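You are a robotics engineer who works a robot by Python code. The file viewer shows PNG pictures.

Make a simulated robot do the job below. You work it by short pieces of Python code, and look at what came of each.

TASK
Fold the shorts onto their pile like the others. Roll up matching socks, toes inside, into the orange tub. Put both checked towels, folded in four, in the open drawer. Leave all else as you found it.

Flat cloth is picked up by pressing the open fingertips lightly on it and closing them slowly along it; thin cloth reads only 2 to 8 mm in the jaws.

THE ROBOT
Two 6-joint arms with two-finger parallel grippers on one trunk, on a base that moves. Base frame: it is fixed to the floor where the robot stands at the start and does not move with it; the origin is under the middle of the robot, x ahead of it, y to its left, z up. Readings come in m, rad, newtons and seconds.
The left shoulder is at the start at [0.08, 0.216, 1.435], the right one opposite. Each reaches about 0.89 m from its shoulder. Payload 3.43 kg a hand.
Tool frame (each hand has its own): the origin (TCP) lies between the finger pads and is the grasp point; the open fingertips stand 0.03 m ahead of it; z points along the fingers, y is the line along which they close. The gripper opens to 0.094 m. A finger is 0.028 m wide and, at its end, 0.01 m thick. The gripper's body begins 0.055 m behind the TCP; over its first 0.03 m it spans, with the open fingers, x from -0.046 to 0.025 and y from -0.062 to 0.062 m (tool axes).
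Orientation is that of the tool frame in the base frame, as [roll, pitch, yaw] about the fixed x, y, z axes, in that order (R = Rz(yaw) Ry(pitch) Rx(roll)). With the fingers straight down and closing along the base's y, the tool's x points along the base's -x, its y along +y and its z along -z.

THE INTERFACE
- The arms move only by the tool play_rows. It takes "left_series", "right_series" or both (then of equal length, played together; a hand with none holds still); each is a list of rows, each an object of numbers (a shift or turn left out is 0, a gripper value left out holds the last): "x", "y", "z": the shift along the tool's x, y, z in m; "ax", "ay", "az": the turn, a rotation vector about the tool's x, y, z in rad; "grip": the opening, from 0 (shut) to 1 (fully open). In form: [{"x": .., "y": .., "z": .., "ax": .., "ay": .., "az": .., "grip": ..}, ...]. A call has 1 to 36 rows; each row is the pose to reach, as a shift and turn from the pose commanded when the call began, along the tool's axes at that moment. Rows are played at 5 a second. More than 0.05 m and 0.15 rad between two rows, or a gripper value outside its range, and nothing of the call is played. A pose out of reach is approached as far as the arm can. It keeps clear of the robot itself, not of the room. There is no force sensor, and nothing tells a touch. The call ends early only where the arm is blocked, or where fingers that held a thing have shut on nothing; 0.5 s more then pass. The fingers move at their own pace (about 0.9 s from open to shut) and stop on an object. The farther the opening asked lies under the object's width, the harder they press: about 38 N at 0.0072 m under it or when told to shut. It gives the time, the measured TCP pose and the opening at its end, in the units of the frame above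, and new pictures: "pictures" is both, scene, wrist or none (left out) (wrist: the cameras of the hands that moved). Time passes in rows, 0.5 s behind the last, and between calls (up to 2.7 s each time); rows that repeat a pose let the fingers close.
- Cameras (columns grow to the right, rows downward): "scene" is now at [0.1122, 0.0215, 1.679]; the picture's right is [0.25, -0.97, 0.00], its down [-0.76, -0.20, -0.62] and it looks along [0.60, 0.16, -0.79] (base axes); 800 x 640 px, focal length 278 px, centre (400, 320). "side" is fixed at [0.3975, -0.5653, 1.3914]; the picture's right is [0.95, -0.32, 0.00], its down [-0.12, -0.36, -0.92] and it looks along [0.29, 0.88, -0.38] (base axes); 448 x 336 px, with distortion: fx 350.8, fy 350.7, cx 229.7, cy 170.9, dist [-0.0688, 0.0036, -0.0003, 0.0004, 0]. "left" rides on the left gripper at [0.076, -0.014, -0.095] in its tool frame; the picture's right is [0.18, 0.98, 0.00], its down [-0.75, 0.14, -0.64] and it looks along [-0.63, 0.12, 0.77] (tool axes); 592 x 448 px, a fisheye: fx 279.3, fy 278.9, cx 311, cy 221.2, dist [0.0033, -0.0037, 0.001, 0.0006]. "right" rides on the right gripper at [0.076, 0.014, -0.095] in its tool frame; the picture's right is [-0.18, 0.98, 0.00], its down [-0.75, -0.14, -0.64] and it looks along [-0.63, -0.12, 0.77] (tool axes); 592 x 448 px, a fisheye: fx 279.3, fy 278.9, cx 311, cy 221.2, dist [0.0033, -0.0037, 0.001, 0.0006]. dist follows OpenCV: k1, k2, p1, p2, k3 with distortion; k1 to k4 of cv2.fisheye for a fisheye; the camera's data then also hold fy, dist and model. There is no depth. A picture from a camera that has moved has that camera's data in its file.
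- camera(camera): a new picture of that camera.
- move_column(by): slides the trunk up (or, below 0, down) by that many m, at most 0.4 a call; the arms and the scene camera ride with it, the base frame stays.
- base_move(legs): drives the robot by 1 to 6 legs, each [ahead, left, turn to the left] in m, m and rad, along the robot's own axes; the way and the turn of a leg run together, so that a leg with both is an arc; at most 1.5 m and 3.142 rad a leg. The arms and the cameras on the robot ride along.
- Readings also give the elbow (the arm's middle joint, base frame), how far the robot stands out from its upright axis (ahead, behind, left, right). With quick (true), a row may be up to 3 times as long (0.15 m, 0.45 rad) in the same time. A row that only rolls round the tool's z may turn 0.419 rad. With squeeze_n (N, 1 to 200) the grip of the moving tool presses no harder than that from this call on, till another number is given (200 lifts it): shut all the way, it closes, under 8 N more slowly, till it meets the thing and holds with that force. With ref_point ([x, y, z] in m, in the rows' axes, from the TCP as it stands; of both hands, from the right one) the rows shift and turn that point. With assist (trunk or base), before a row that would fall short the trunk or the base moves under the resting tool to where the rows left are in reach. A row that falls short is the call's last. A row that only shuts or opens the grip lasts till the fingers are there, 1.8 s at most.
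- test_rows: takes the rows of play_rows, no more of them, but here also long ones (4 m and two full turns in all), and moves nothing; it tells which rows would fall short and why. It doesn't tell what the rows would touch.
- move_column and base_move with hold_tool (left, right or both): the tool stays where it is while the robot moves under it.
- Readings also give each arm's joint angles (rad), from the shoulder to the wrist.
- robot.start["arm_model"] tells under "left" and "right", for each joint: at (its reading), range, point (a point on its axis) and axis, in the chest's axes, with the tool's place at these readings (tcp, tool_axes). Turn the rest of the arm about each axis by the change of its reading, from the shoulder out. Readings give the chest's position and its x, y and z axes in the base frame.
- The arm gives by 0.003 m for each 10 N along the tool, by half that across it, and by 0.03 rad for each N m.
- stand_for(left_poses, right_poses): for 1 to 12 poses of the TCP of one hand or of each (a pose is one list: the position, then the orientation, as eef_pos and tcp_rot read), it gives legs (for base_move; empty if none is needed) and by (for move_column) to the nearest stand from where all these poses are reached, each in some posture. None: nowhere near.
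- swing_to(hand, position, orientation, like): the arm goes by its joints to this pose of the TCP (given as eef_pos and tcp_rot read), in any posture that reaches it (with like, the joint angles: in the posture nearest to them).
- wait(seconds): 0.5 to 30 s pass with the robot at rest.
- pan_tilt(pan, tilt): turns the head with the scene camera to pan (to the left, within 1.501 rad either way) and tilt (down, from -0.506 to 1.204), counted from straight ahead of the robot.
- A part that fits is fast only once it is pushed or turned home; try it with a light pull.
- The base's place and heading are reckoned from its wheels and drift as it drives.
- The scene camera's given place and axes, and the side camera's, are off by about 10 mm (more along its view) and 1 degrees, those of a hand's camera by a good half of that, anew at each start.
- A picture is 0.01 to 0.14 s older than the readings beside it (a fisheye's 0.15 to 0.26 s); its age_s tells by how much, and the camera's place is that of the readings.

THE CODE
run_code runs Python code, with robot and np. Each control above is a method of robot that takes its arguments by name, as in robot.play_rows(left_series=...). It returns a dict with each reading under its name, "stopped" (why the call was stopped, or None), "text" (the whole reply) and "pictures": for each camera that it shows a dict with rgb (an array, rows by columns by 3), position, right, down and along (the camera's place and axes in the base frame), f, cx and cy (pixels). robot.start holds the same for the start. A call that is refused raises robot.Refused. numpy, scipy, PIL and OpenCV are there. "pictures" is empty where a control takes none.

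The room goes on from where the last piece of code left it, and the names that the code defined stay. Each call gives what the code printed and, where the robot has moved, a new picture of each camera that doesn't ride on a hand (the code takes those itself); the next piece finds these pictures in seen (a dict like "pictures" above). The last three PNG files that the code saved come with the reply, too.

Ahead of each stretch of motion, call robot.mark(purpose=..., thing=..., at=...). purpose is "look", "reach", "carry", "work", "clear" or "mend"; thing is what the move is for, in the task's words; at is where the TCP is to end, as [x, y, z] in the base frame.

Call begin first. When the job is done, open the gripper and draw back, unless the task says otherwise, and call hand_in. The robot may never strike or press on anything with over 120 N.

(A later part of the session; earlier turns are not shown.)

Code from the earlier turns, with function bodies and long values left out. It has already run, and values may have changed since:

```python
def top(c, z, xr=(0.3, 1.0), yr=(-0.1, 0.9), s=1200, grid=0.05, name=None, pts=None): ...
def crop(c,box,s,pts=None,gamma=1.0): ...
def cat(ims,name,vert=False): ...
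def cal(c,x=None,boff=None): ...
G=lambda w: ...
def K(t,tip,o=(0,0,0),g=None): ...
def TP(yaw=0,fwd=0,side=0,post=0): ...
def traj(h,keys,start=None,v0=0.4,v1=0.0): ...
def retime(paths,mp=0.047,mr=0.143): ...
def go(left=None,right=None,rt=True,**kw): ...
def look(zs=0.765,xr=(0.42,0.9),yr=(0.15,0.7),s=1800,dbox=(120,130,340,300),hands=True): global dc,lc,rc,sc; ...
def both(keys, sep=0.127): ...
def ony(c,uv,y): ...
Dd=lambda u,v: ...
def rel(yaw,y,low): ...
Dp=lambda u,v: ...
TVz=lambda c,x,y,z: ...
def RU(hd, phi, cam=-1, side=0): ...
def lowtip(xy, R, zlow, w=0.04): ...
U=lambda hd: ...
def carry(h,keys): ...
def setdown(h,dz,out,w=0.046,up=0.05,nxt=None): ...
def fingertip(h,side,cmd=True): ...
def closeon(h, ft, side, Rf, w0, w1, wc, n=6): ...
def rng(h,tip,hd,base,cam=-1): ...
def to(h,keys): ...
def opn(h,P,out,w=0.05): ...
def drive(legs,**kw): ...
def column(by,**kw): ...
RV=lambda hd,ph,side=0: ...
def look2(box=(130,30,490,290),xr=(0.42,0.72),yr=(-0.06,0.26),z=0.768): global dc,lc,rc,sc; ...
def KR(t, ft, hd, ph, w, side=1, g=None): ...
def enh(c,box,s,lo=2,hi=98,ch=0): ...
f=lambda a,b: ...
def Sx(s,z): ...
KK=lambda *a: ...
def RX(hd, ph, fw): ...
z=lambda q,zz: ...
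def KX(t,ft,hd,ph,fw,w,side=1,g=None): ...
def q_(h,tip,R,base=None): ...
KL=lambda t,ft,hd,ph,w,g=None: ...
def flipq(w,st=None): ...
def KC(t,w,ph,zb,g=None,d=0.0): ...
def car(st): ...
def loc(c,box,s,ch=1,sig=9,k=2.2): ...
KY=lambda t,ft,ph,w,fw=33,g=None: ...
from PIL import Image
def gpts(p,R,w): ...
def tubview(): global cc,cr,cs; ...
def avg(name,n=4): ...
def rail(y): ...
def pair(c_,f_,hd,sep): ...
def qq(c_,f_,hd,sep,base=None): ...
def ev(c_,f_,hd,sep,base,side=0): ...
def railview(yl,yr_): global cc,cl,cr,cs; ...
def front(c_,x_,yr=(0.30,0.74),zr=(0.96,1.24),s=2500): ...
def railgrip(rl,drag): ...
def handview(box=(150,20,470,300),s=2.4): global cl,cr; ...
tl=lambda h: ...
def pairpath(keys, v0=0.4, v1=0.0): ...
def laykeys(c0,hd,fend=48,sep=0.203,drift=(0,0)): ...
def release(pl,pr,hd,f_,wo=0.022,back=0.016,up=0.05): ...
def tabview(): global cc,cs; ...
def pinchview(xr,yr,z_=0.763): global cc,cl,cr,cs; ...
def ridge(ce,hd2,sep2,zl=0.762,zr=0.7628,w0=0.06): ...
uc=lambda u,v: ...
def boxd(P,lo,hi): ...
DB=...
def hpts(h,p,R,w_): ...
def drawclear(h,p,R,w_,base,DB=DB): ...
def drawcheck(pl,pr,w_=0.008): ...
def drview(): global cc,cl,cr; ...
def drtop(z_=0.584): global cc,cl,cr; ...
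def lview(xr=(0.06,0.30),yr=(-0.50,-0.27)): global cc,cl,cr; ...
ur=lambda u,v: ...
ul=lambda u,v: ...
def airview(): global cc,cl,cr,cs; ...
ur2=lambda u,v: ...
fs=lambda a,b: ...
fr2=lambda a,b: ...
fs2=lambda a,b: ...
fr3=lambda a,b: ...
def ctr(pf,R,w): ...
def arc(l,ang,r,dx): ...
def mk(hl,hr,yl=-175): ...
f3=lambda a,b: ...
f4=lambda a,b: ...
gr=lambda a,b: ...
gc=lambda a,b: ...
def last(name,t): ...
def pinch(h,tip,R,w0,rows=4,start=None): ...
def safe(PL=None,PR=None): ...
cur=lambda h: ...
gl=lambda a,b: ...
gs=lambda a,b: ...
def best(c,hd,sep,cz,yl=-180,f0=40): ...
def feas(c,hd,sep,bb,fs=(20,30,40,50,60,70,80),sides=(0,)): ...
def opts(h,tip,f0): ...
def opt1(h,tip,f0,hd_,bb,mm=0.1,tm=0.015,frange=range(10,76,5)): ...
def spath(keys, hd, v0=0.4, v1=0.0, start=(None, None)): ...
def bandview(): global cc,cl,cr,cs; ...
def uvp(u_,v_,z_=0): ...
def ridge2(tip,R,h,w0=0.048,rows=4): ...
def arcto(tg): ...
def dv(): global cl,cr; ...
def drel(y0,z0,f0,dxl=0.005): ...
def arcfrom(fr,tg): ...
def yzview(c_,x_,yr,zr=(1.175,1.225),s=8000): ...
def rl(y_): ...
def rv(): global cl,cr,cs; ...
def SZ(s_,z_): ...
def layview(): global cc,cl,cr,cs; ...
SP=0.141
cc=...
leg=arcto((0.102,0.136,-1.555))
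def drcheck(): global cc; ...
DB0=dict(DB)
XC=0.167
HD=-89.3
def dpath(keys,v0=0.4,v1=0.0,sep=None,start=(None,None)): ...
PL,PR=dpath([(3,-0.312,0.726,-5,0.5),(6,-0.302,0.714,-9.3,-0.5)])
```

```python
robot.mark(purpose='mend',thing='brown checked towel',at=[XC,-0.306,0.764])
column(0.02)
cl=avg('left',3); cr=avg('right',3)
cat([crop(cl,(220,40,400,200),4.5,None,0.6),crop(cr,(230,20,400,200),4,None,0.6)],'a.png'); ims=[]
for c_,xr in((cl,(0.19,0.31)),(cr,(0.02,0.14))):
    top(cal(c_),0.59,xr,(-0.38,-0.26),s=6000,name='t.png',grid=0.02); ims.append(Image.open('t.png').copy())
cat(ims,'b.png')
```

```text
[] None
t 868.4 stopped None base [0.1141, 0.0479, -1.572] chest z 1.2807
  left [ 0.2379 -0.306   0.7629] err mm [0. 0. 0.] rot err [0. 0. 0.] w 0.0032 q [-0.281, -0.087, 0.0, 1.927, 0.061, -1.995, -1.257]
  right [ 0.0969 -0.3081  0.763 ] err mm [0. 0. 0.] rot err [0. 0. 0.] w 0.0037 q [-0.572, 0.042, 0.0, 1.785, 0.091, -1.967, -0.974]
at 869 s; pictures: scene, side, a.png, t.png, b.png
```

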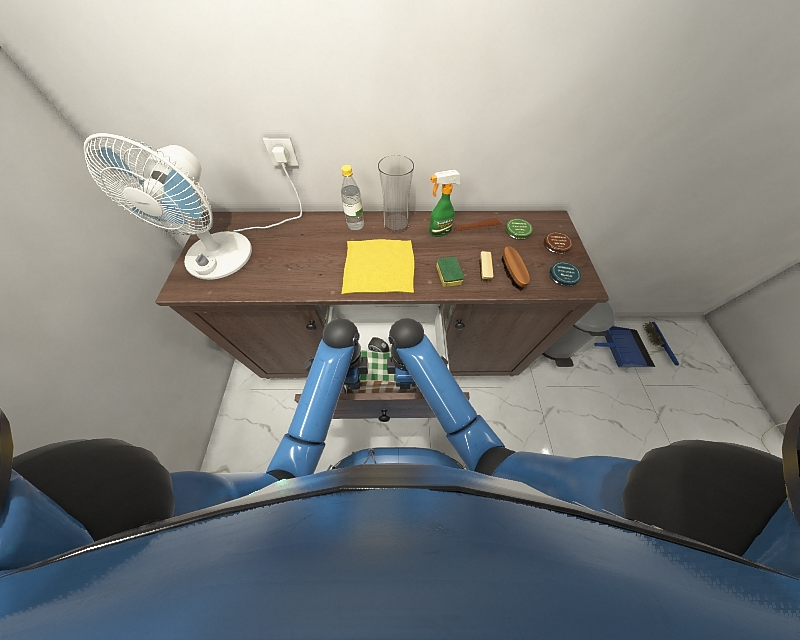

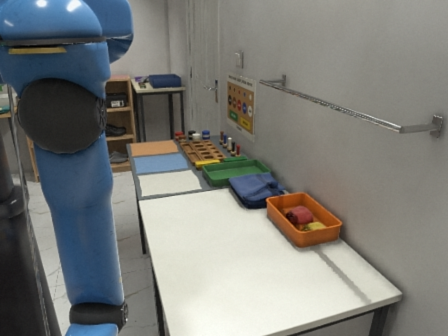

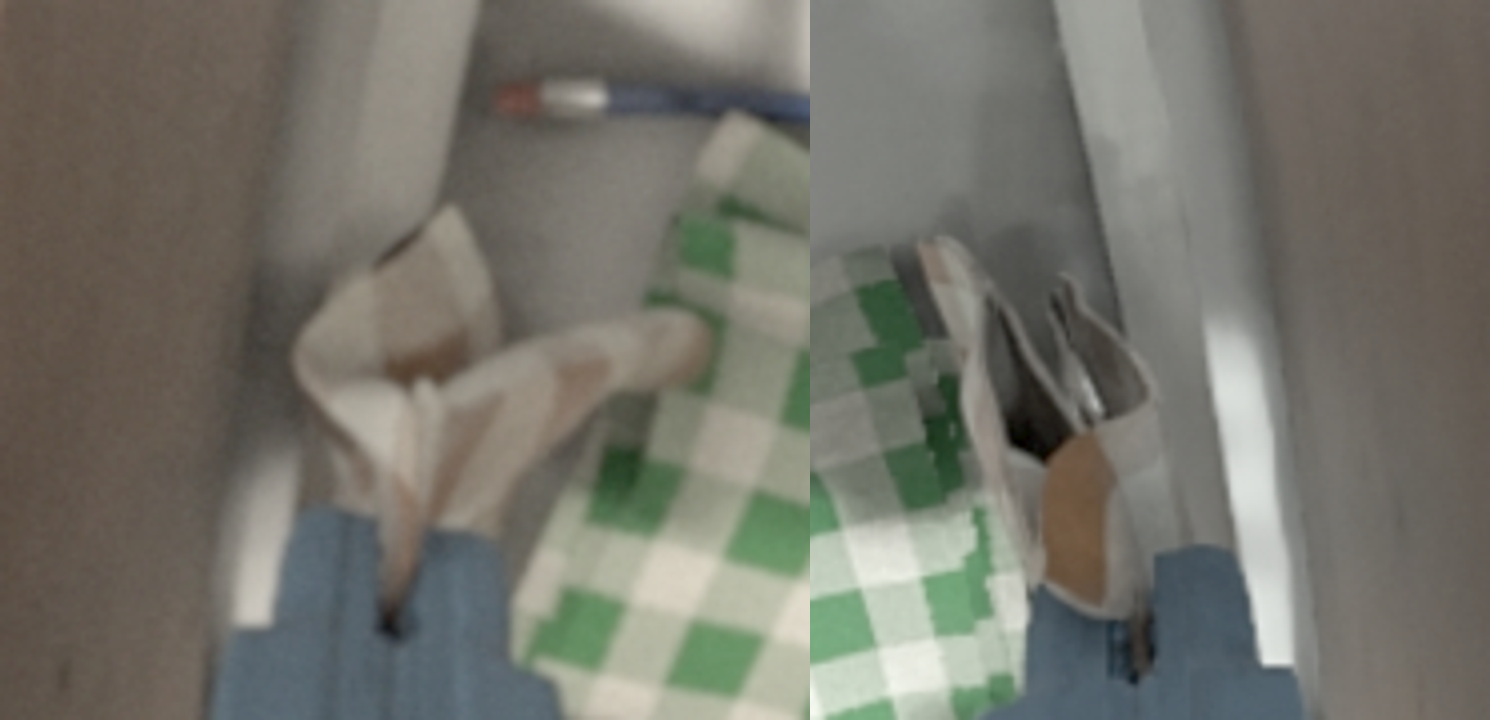

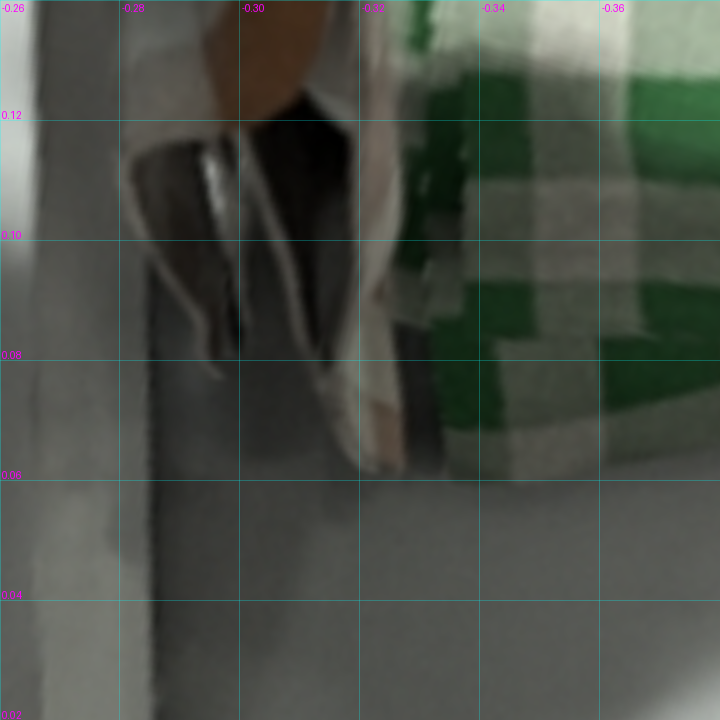

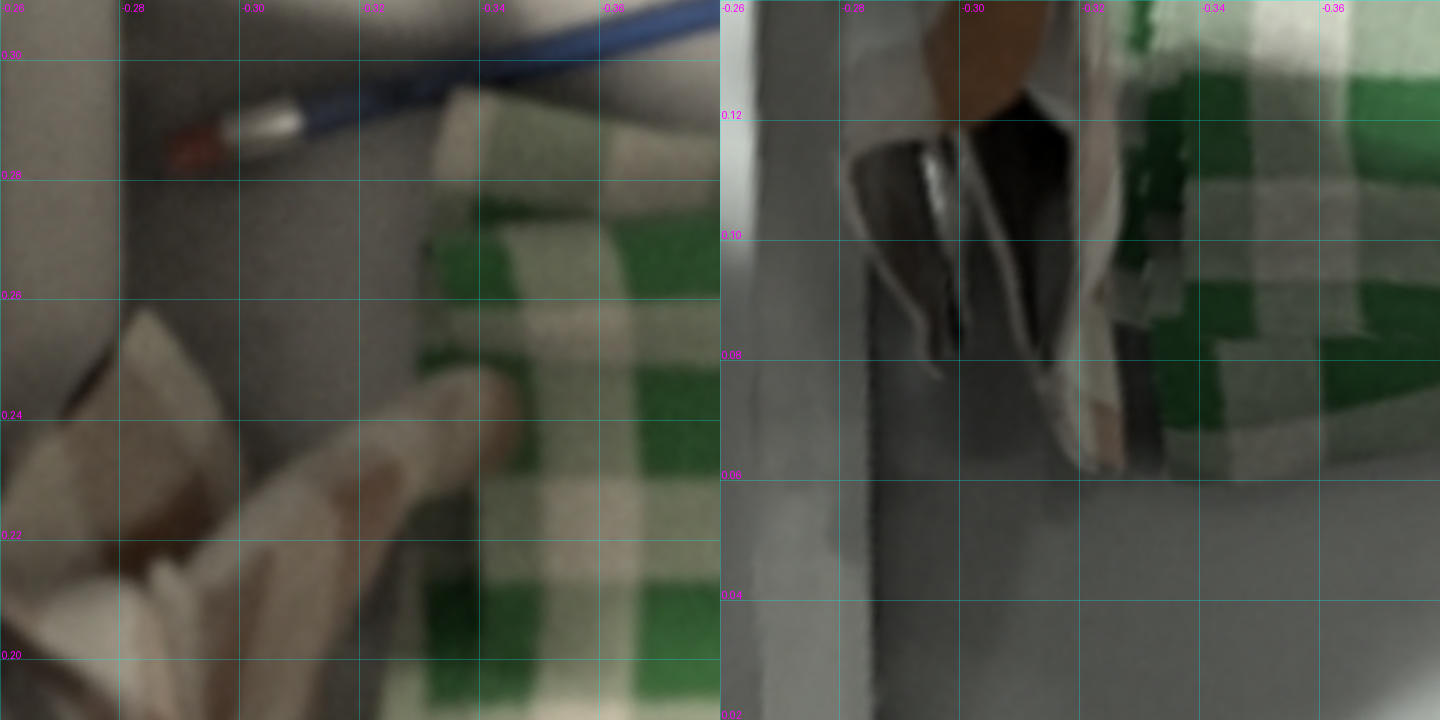

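```python
def dpath2(kl,kr,v0=0.4,v1=0.0,start=(None,None)):
    out=[]
    for h,ks,st in(('left',kl,start[0]),('right',kr,start[1])):
        out.append(traj(h,[K(k[0],k[1:4],TP(-90 if h=='left' else 90,k[4],k[5],HD),k[6] if len(k)>6 else 0.0) for k in ks],v0=v0,v1=v1,start=st))
    return out
XL,XR=0.2375,0.097
robot.mark(purpose='carry',thing='brown checked towel',at=[XC,-0.455,0.64])
PL,PR=dpath2([(3,XL,-0.303,0.719,-10,0),(6,XL,-0.325,0.720,-11,0),(9,XL,-0.350,0.718,-11,0),(12,XL,-0.378,0.708,-11,1),(16,XL,-0.405,0.690,-11,2)],
             [(3,XR,-0.305,0.729,-10,0),(6,XR,-0.326,0.722,-11,0),(9,XR,-0.350,0.712,-11,0),(12,XR,-0.376,0.698,-11,1),(16,XR,-0.400,0.681,-11,2)])
drawcheck(PL,PR)
def dv():
    global cl,cr
    cl=avg('left',2); cr=avg('right',2)
    cat([crop(cl,(130,40,390,280),3.1,None,0.6),crop(cr,(230,20,490,260),3.1,None,0.6)],'a.png'); ims=[]
    for c_,xr in((cl,(0.15,0.31)),(cr,(0.01,0.17))):
        top(cal(c_),0.59,xr,(-0.49,-0.27),s=3500,name='t.png',grid=0.02); ims.append(Image.open('t.png').copy())
    cat(ims,'b.png')
if safe(PL,PR)>0.012: go(PL,PR); dv()
```

```text
{'panel': 0.015, 'front': 0.031, 'rsid': 0.071, 'lsid': 0.081, 'top': 0.054, 'tape': 0.064, 'tape2': 0.075}
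clear [0.032 0.031 0.031 0.031 0.031 0.031 0.031 0.031 0.031 0.031 0.031 0.031
 0.031 0.031 0.031 0.031] 0.031
rows 16 {'left': (0.0106, 0.008), 'right': (0.0103, 0.007)} arms/torso/joint margin/short [0.031 0.027 0.027 0.   ]
every row is in reach
t 872.4 stopped None base [0.1141, 0.0478, -1.572] chest z 1.2806
  left [ 0.2372 -0.4106  0.7199] err mm [0.7 0.1 0.5] rot err [ 0.002 -0.     0.002] w 0.0032 q [-0.232, 0.208, 0.0, 1.442, 0.014, -1.845, -1.321]
  right [ 0.0968 -0.4055  0.7109] err mm [0.8 0.2 0.5] rot err [-0.    -0.     0.001] w 0.0035 q [-0.435, 0.284, 0.0, 1.306, 0.112, -1.751, -1.141]
wall 27.7
at 873 s; pictures: scene, side, a.png, t.png, b.png
```

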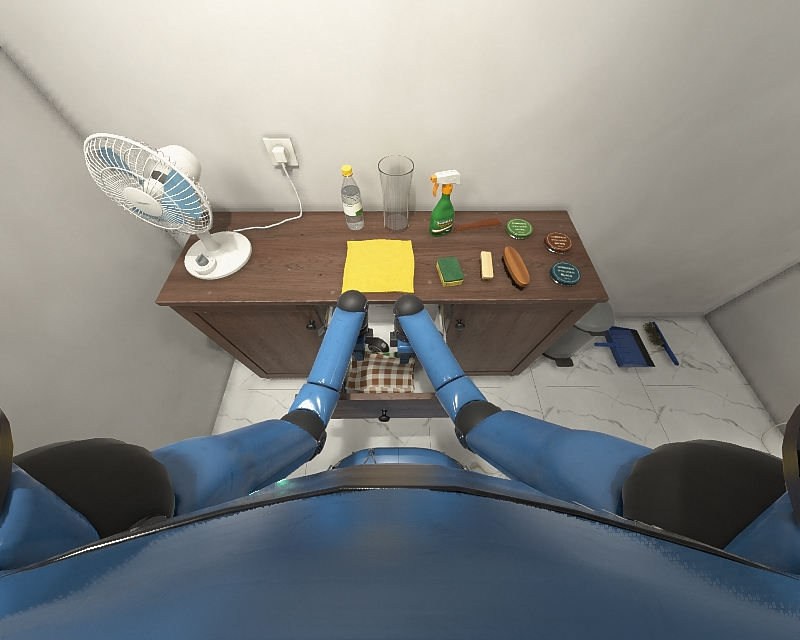

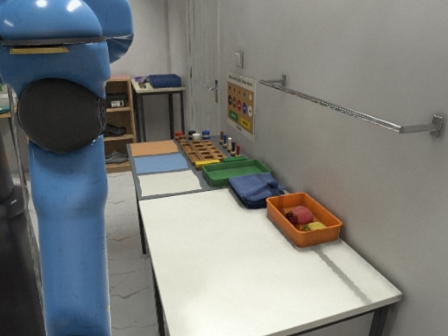

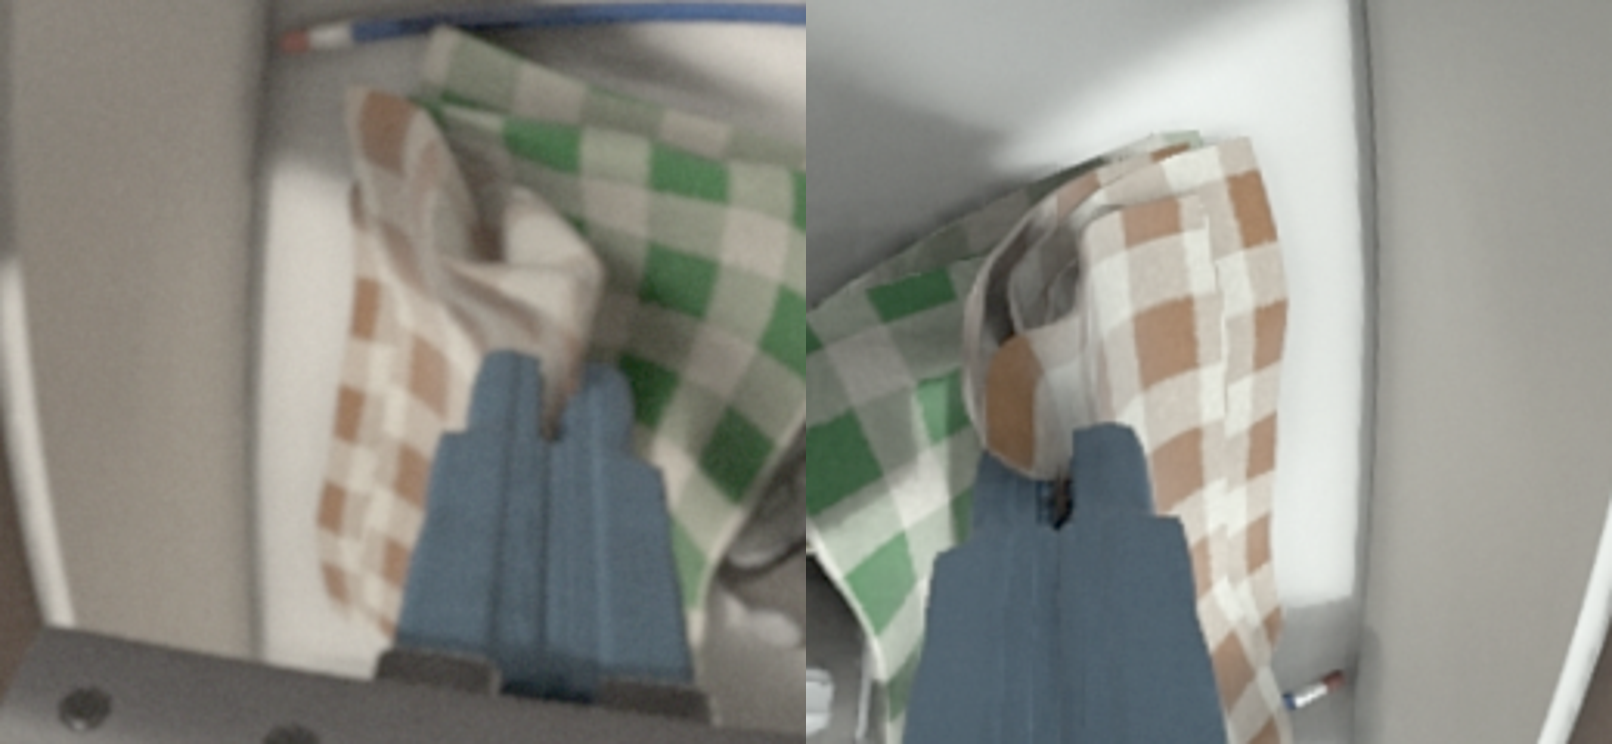

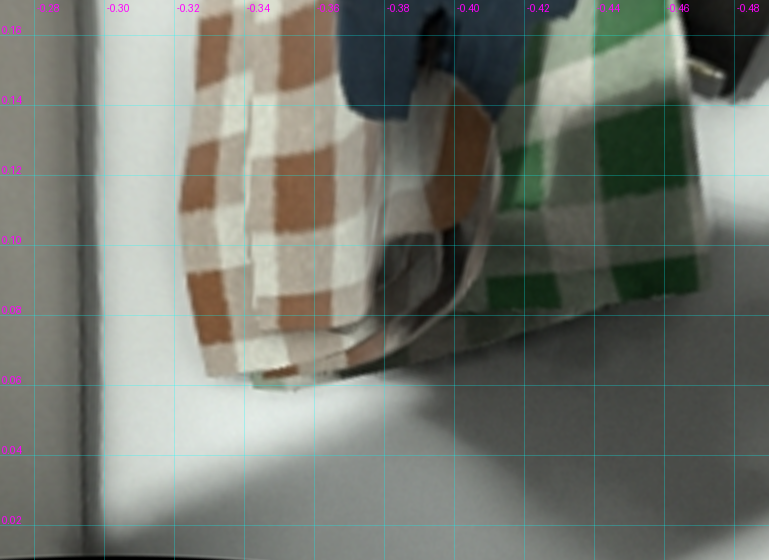

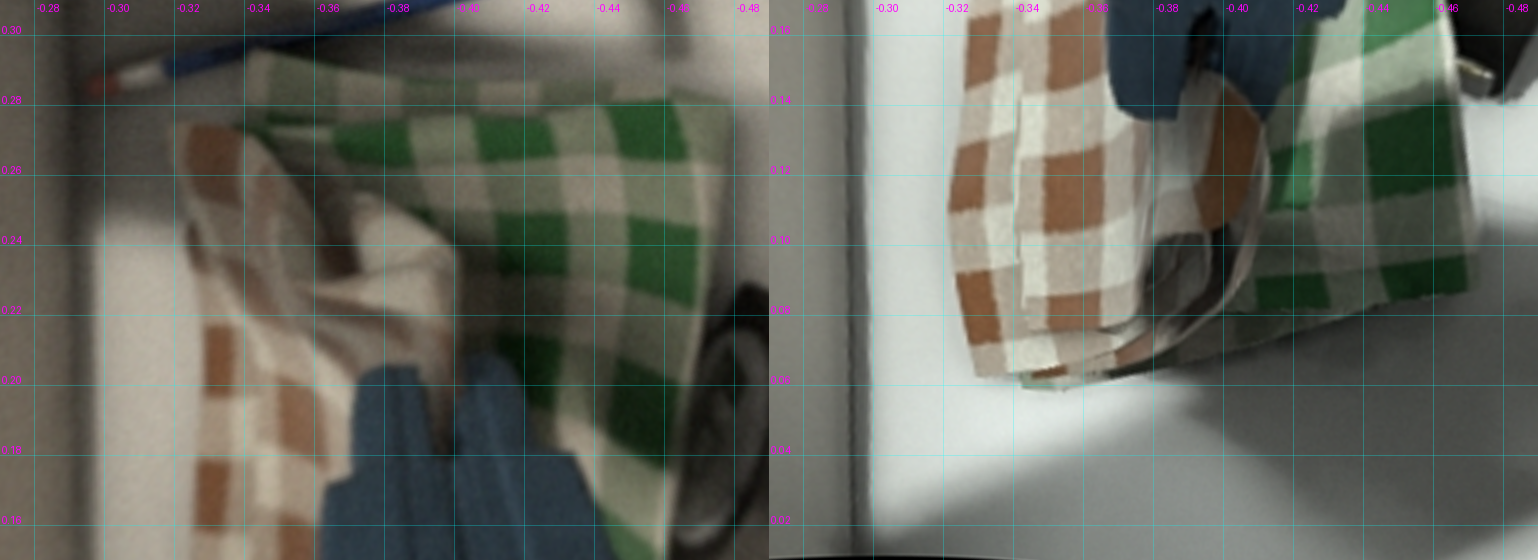

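```python
PL,PR=dpath2([(4,XL+0.001,-0.426,0.664,-11,3),(8,XL+0.002,-0.443,0.632,-11,3.5),(12,XL+0.002,-0.450,0.606,-11,4)],
             [(4,XR+0.001,-0.419,0.657,-11,3),(8,XR+0.002,-0.437,0.630,-11,3.5),(12,XR+0.002,-0.445,0.609,-11,4)])
drawcheck(PL,PR)
if safe(PL,PR)>0.012: go(PL,PR); dv()
```

```text
{'panel': 0.086, 'front': 0.102, 'rsid': 0.025, 'lsid': 0.011, 'top': 0.009, 'tape': 0.025, 'tape2': 0.008}
clear [0.031 0.031 0.031 0.031 0.031 0.031 0.031 0.031 0.031 0.031 0.031 0.031] 0.031
rows 12 {'left': (0.01, 0.005), 'right': (0.0091, 0.005)} arms/torso/joint margin/short [0.031 0.072 0.183 0.   ]
every row is in reach
t 875.6 stopped None base [0.1141, 0.0478, -1.572] chest z 1.2806
  left [ 0.2382 -0.4559  0.6366] err mm [ 0.7 -0.2  1.2] rot err [ 0.002  0.002 -0.001] w 0.0032 q [-0.222, 0.426, 0.0, 0.848, -0.021, -1.478, -1.328]
  right [ 0.0978 -0.4505  0.6389] err mm [0.8 0.2 0.5] rot err [-0.001 -0.002  0.001] w 0.0035 q [-0.386, 0.506, 0.0, 0.723, 0.136, -1.382, -1.241]
wall 25.7
at 876 s; pictures: scene, side, a.png, t.png, b.png
```

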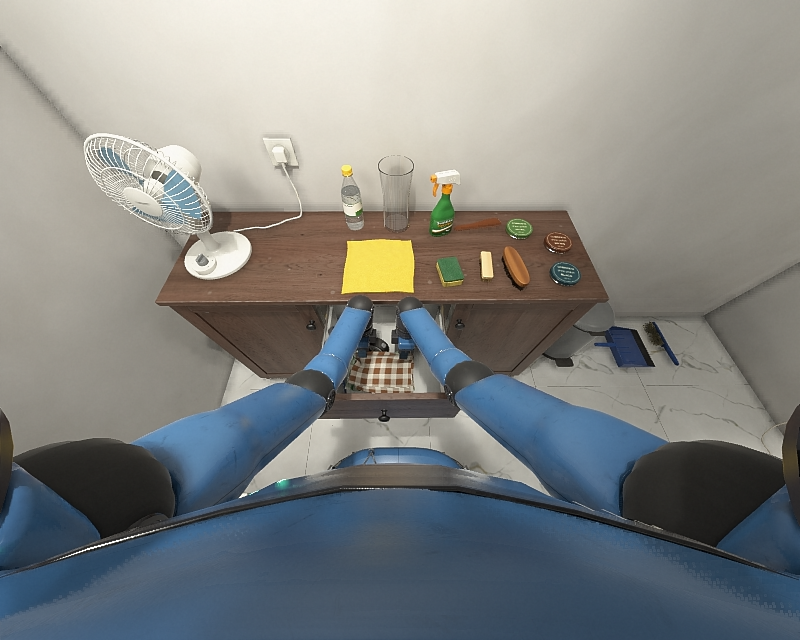

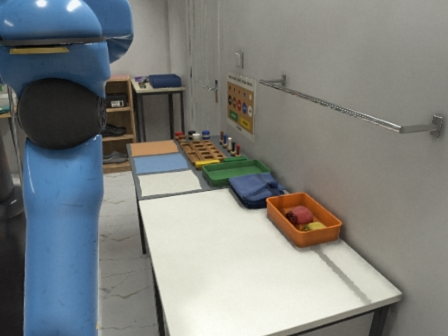

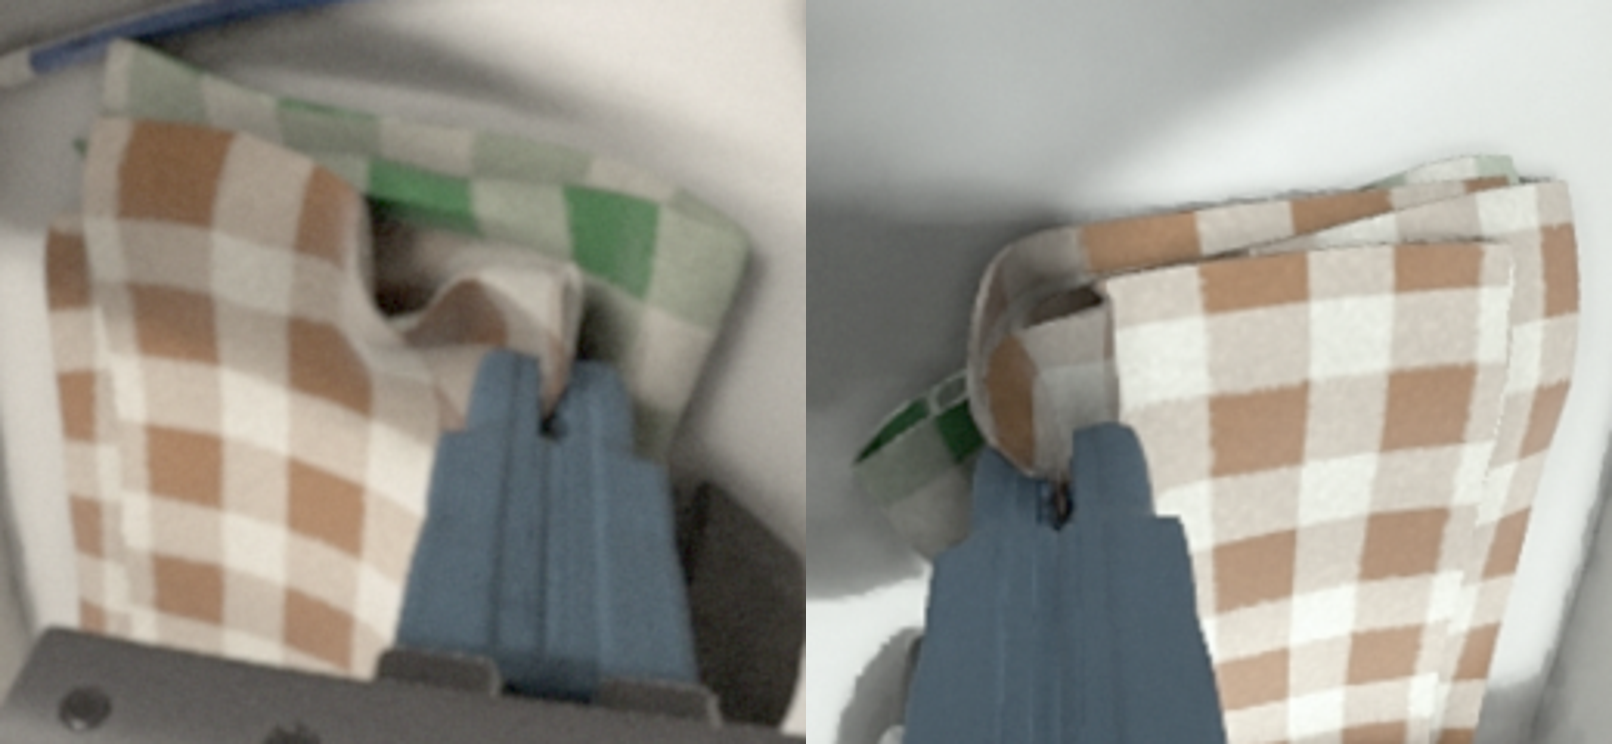

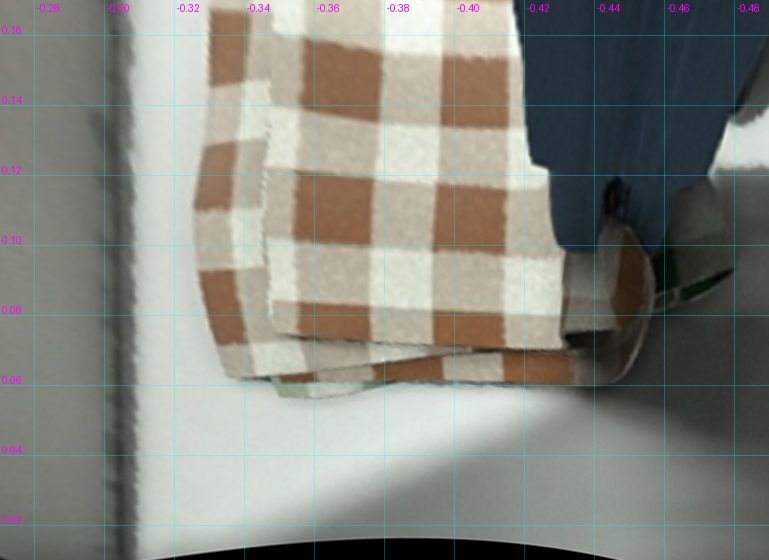

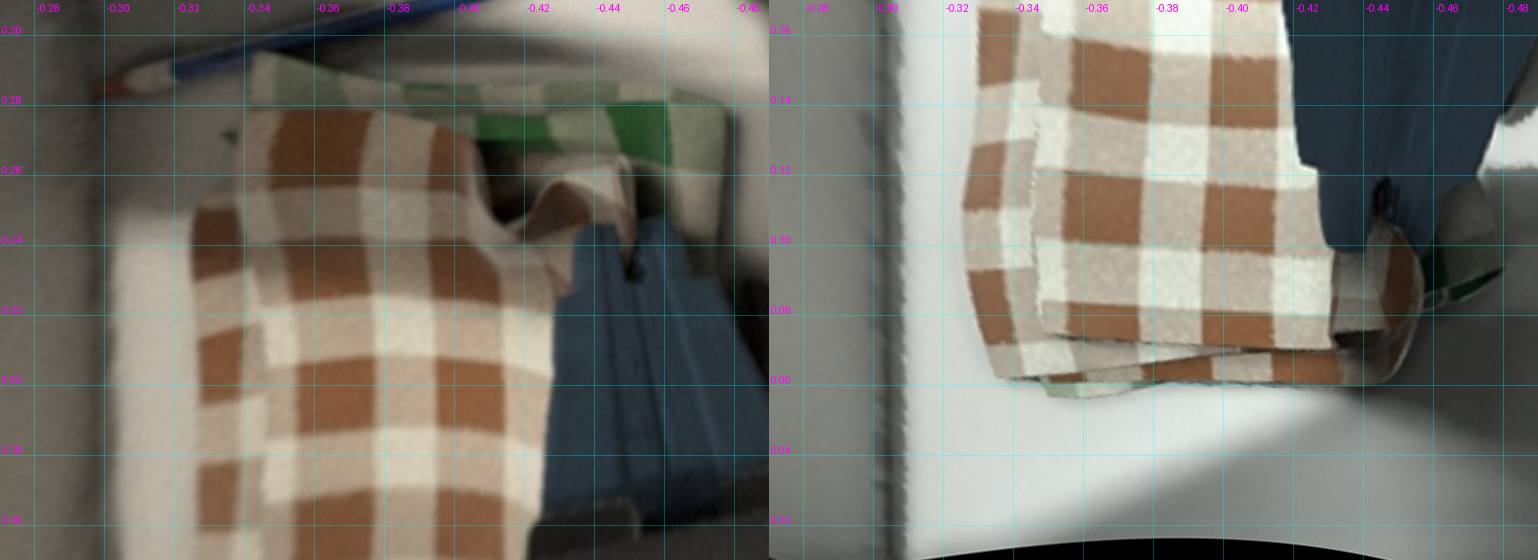

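```python
PL,PR=dpath2([(3,XL+0.002,-0.451,0.592,-11,4),(9,XL+0.001,-0.429,0.5915,-14,4)],[(3,XR+0.002,-0.447,0.592,-11,4),(9,XR+0.001,-0.425,0.5915,-14,4)])
drawcheck(PL,PR)
if safe(PL,PR)>0.012: go(PL,PR); dv(); cc=avg('scene',2); crop(cc,(335,330,435,405),9,None,0.8).save('c.png')
```

```text
{'panel': 0.09, 'front': 0.098, 'rsid': 0.023, 'lsid': 0.011, 'top': 0.005, 'tape': 0.014, 'tape2': 0.006}
clear [0.031 0.031 0.031 0.031 0.031 0.031 0.031 0.031 0.031] 0.031
rows 9 {'left': (0.0061, 0.013), 'right': (0.0075, 0.013)} arms/torso/joint margin/short [0.031 0.124 0.481 0.   ]
every row is in reach
t 877.7 stopped None base [0.1141, 0.0478, -1.572] chest z 1.2806
  left [ 0.2372 -0.4372  0.6226] err mm [ 0.6 -0.9  2.1] rot err [-0.004 -0.003  0.007] w 0.0032 q [-0.229, 0.421, 0.0, 0.799, -0.012, -1.471, -1.312]
  right [ 0.097  -0.4328  0.6216] err mm [ 0.9 -0.5  1.1] rot err [-0.004  0.002  0.001] w 0.0037 q [-0.391, 0.524, 0.0, 0.62, 0.154, -1.347, -1.25]
wall 24.4
at 878 s; pictures: scene, side, t.png, b.png, c.png
```

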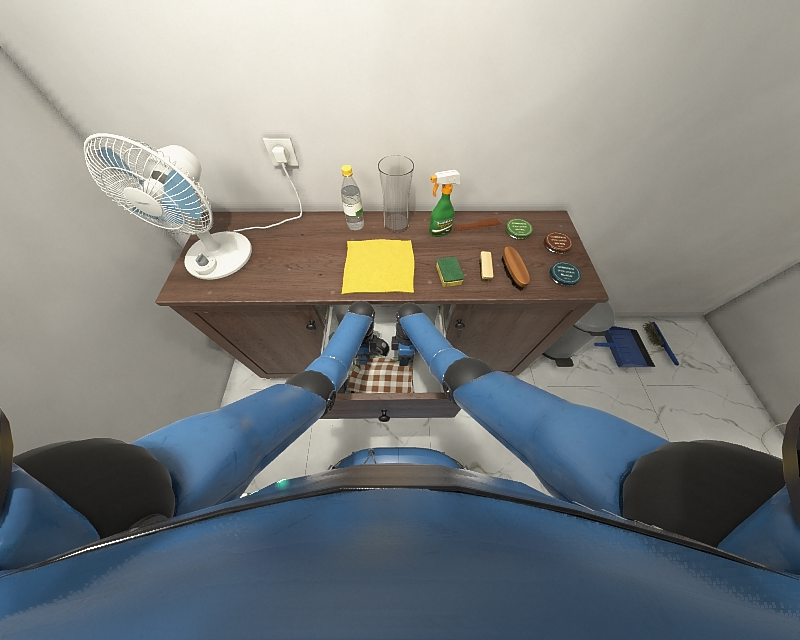

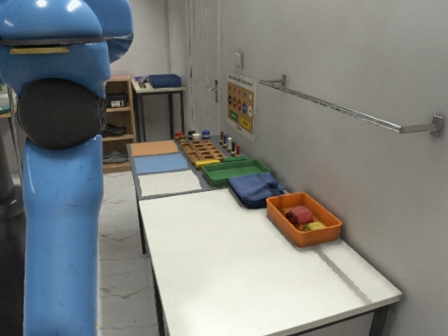

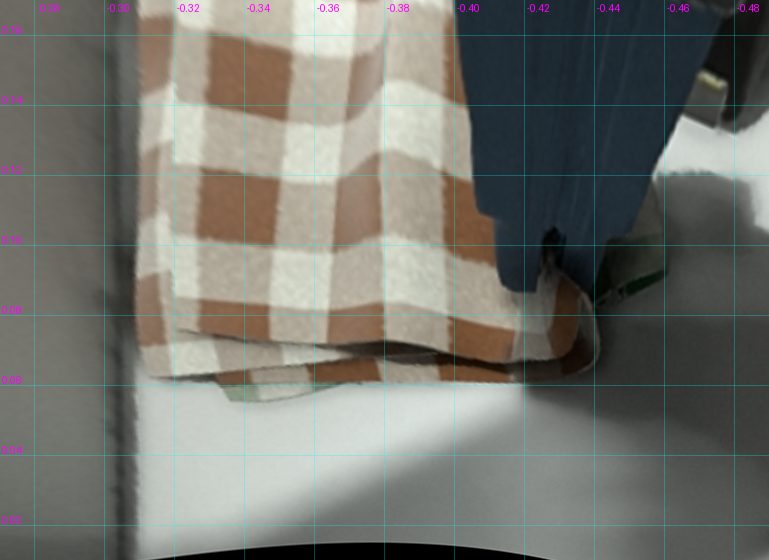

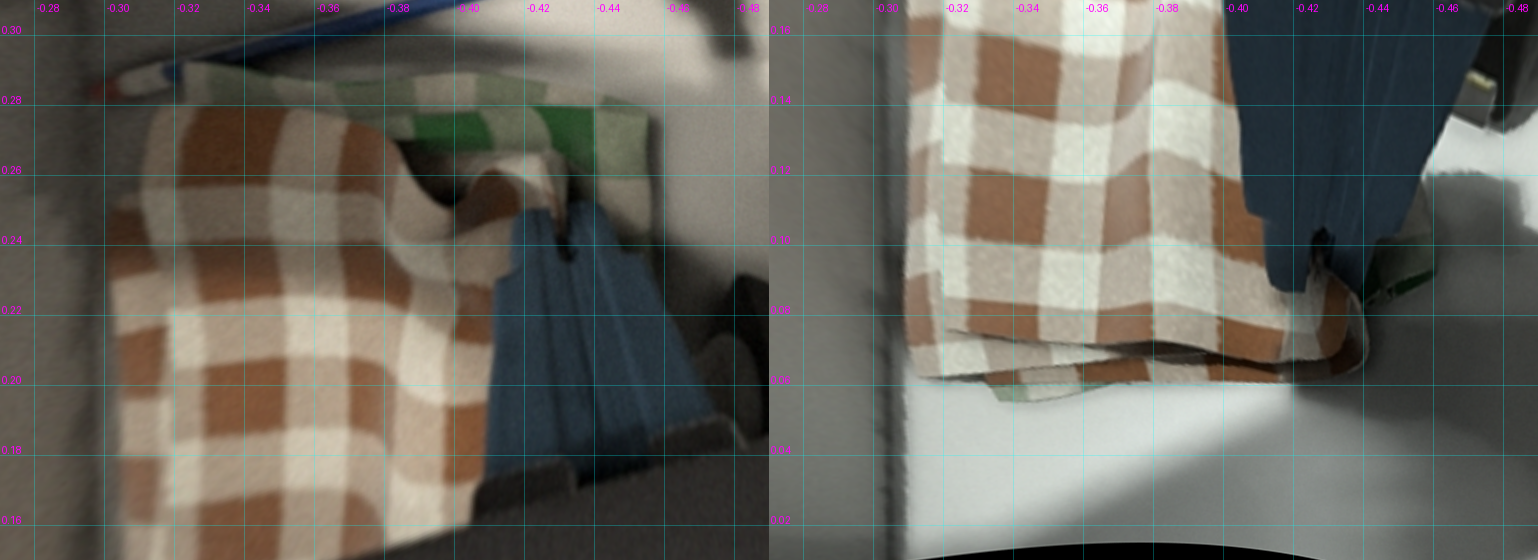

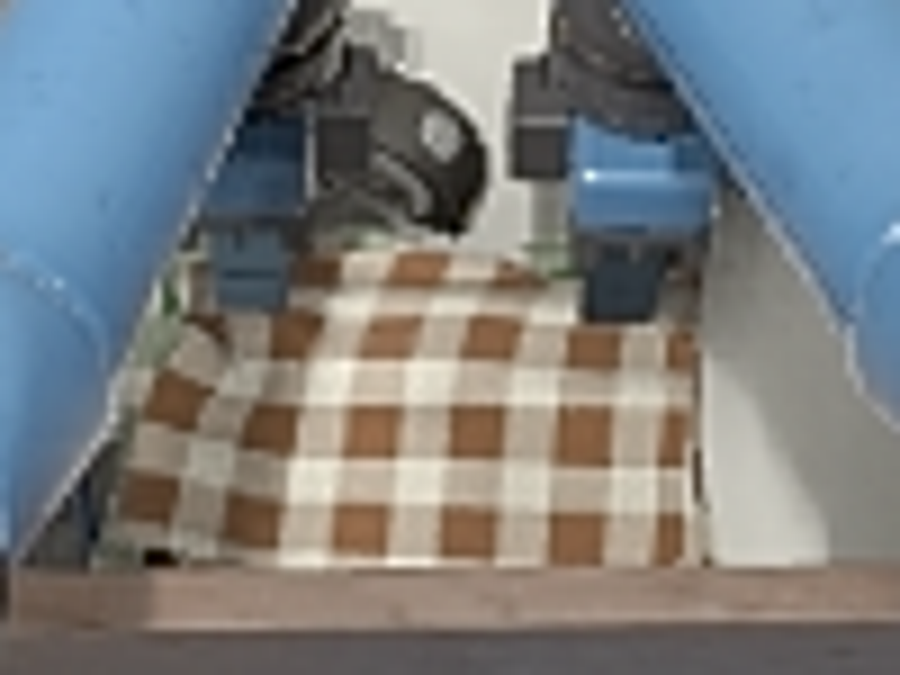

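```python
robot.mark(purpose='clear',thing='brown checked towel',at=[XC,-0.425,0.74])
wo=G(0.026)
PL,PR=dpath2([(3,XL+0.002,-0.436,0.602,-12,4)],[(3,XR+0.001,-0.432,0.602,-12,4)])
for P_ in(PL,PR): P_+=[(P_[-1][0],P_[-1][1],G(0.014)),(P_[-1][0],P_[-1][1],wo),(P_[-1][0],P_[-1][1],wo)]
a_,b_=dpath2([(3,XL+0.004,-0.446,0.608,-9,4,wo),(6,XL+0.005,-0.456,0.617,-6,4,wo),(9,XL+0.005,-0.454,0.645,-4,4,wo),(13,XL+0.003,-0.425,0.715,0,2,wo)],
             [(3,XR+0.001,-0.443,0.608,-9,3.5,wo),(6,XR+0.001,-0.454,0.617,-6,3,wo),(9,XR,-0.452,0.645,-4,2,wo),(13,XR-0.01,-0.425,0.715,0,0,wo)],start=(PL[-1],PR[-1]))
PL+=a_; PR+=b_
drawcheck(PL,PR)
if safe(PL,PR)>0.012:
    go(PL,PR); drtop(0.595)
    cat([crop(cl,(170,30,410,270),3.4,None,0.6),crop(cr,(210,20,450,270),3.3,None,0.6)],'b.png'); crop(cc,(335,330,435,405),9,None,0.8).save('c.png')
```

```text
{'panel': 0.09, 'front': 0.099, 'rsid': 0.023, 'lsid': 0.01, 'top': 0.015, 'tape': 0.018, 'tape2': 0.008}
clear [0.031 0.031 0.032 0.032 0.032 0.032 0.032 0.032 0.032 0.031 0.031 0.03
 0.03  0.028 0.027 0.028 0.031 0.034 0.035] 0.035
rows 19 {'left': (0.0256, 0.026), 'right': (0.0255, 0.026)} arms/torso/joint margin/short [0.027 0.058 0.241 0.   ]
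every row is in reach
t 886.9 stopped None base [0.1141, 0.0478, -1.572] chest z 1.2806
  left [ 0.2406 -0.4249  0.7452] err mm [1.1 0.1 0.2] rot err [ 0.002 -0.005 -0.001] w 0.0262 q [-0.241, 0.14, 0.0, 1.621, -0.038, -1.772, -1.326]
  right [ 0.0876 -0.4247  0.7456] err mm [0.6 0.3 0.6] rot err [0.002 0.004 0.008] w 0.0255 q [-0.45, 0.227, 0.0, 1.506, -0.003, -1.737, -1.141]
wall 51.8
at 887 s; pictures: scene, side, a.png, b.png, c.png
```

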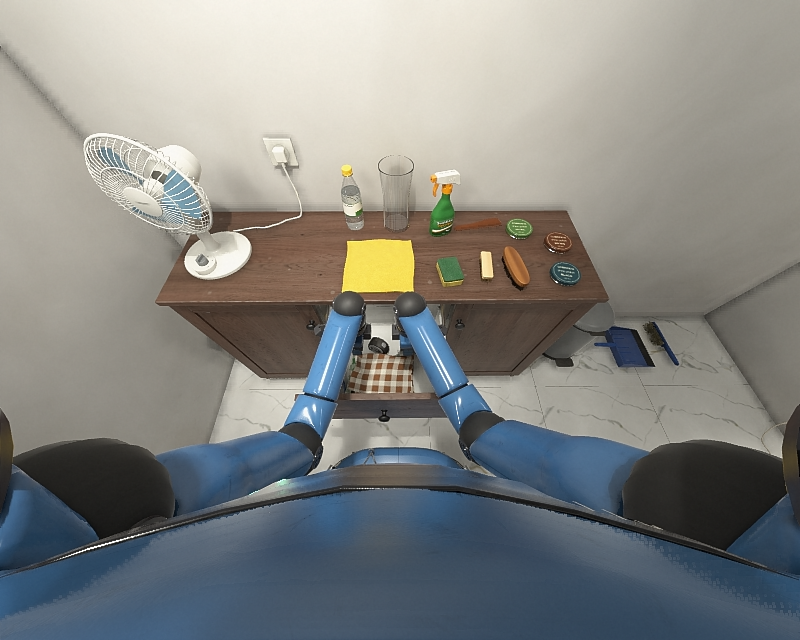

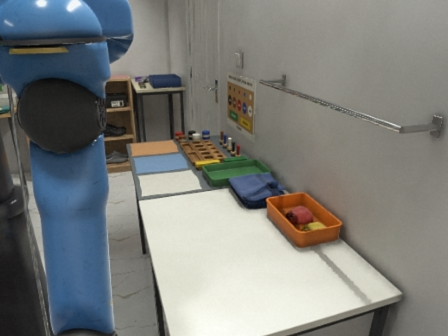

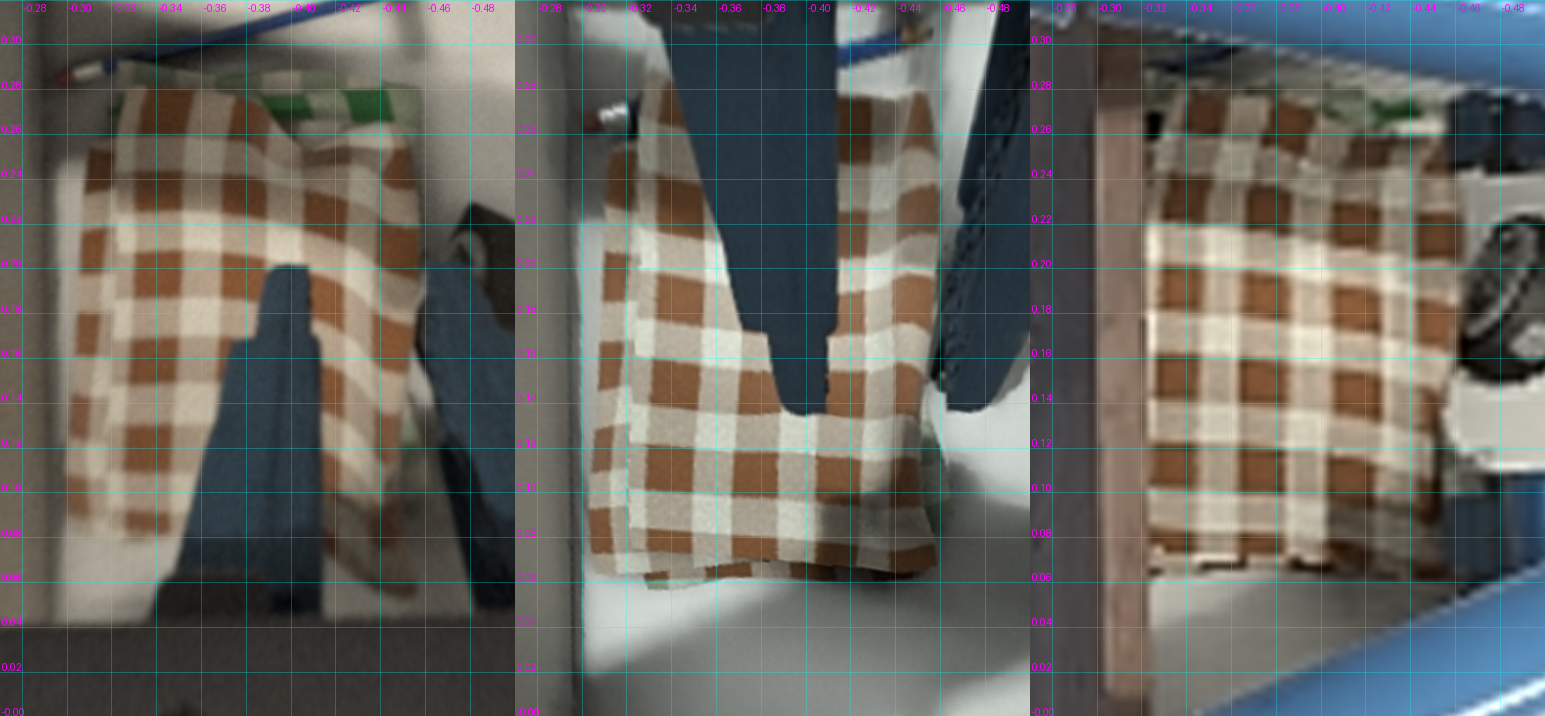

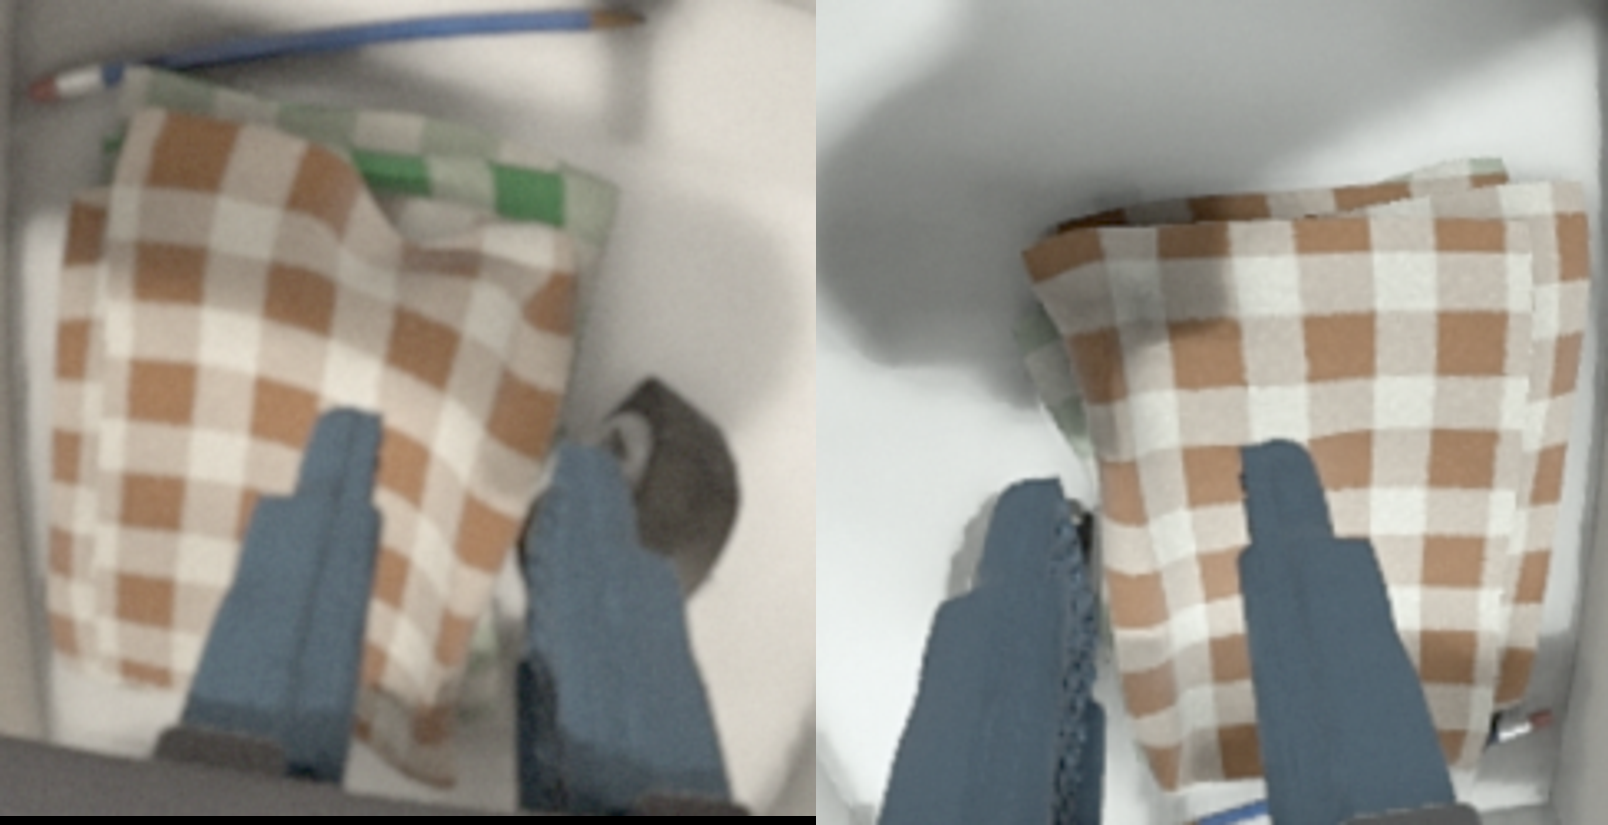

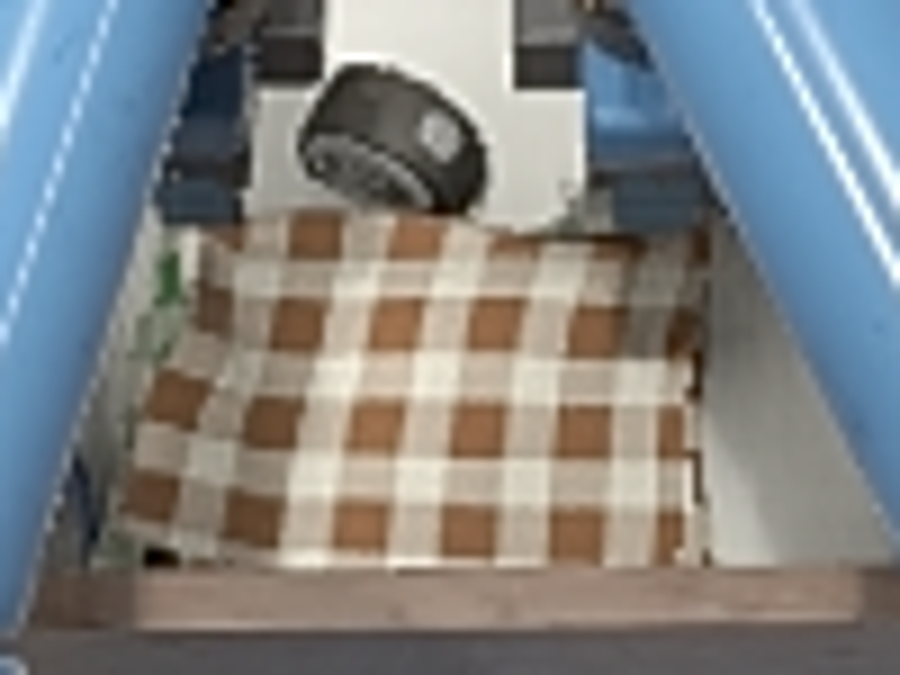

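```python
PL,PR=pairpath([(5,(0.160,-0.428,0.80),10,-89.6,0.165,G(0.035)),(11,(0.135,-0.435,0.885),26,-90,0.19,G(0.07))])
drawcheck(PL,PR); print(safe(PL,PR), len(PL))
print(np.round(PL[0][0],3),np.round(PR[0][0],3),np.round(PL[-1][0],3),np.round(PR[-1][0],3))
```

```text
{'panel': 0.095, 'front': 0.12, 'rsid': 0.101, 'lsid': 0.083, 'top': 0.061, 'tape': 0.089, 'tape2': 0.09}
clear [0.038 0.042 0.047 0.051 0.055 0.059 0.064 0.07  0.075 0.079 0.08 ] 0.08
0.037874764763683864 11
[ 0.24  -0.425  0.756] [ 0.086 -0.425  0.756] [ 0.23  -0.422  0.912] [ 0.04  -0.422  0.912]
at 887 s; pictures: none, as the robot has not moved
```

```python
robot.mark(purpose='clear',thing='brown checked towel',at=[0.23,-0.422,0.912])
r=go(PL,PR)
try:
    print(r['stopped'])
except Exception as e: print(e)
```

```text
rows 11 {'left': (0.0199, 0.062), 'right': (0.02, 0.062)} arms/torso/joint margin/short [0.038 0.036 0.138 0.   ]
every row is in reach
t 889.5 stopped None base [0.1141, 0.0478, -1.572] chest z 1.2806
  left [ 0.2306 -0.4215  0.9124] err mm [0.6 0.3 0.4] rot err [-0.002 -0.003 -0.   ] w 0.0703 q [-0.321, 0.035, 0.0, 2.238, -0.147, -1.836, -1.323]
  right [ 0.0399 -0.4219  0.9122] err mm [-0.1 -0.1  0.2] rot err [ 0.002 -0.002  0.006] w 0.0695 q [-0.438, 0.075, 0.0, 2.189, -0.19, -1.843, -1.227]
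wall 1.7
'bool' object is not subscriptable
at 890 s; pictures: scene, side
```

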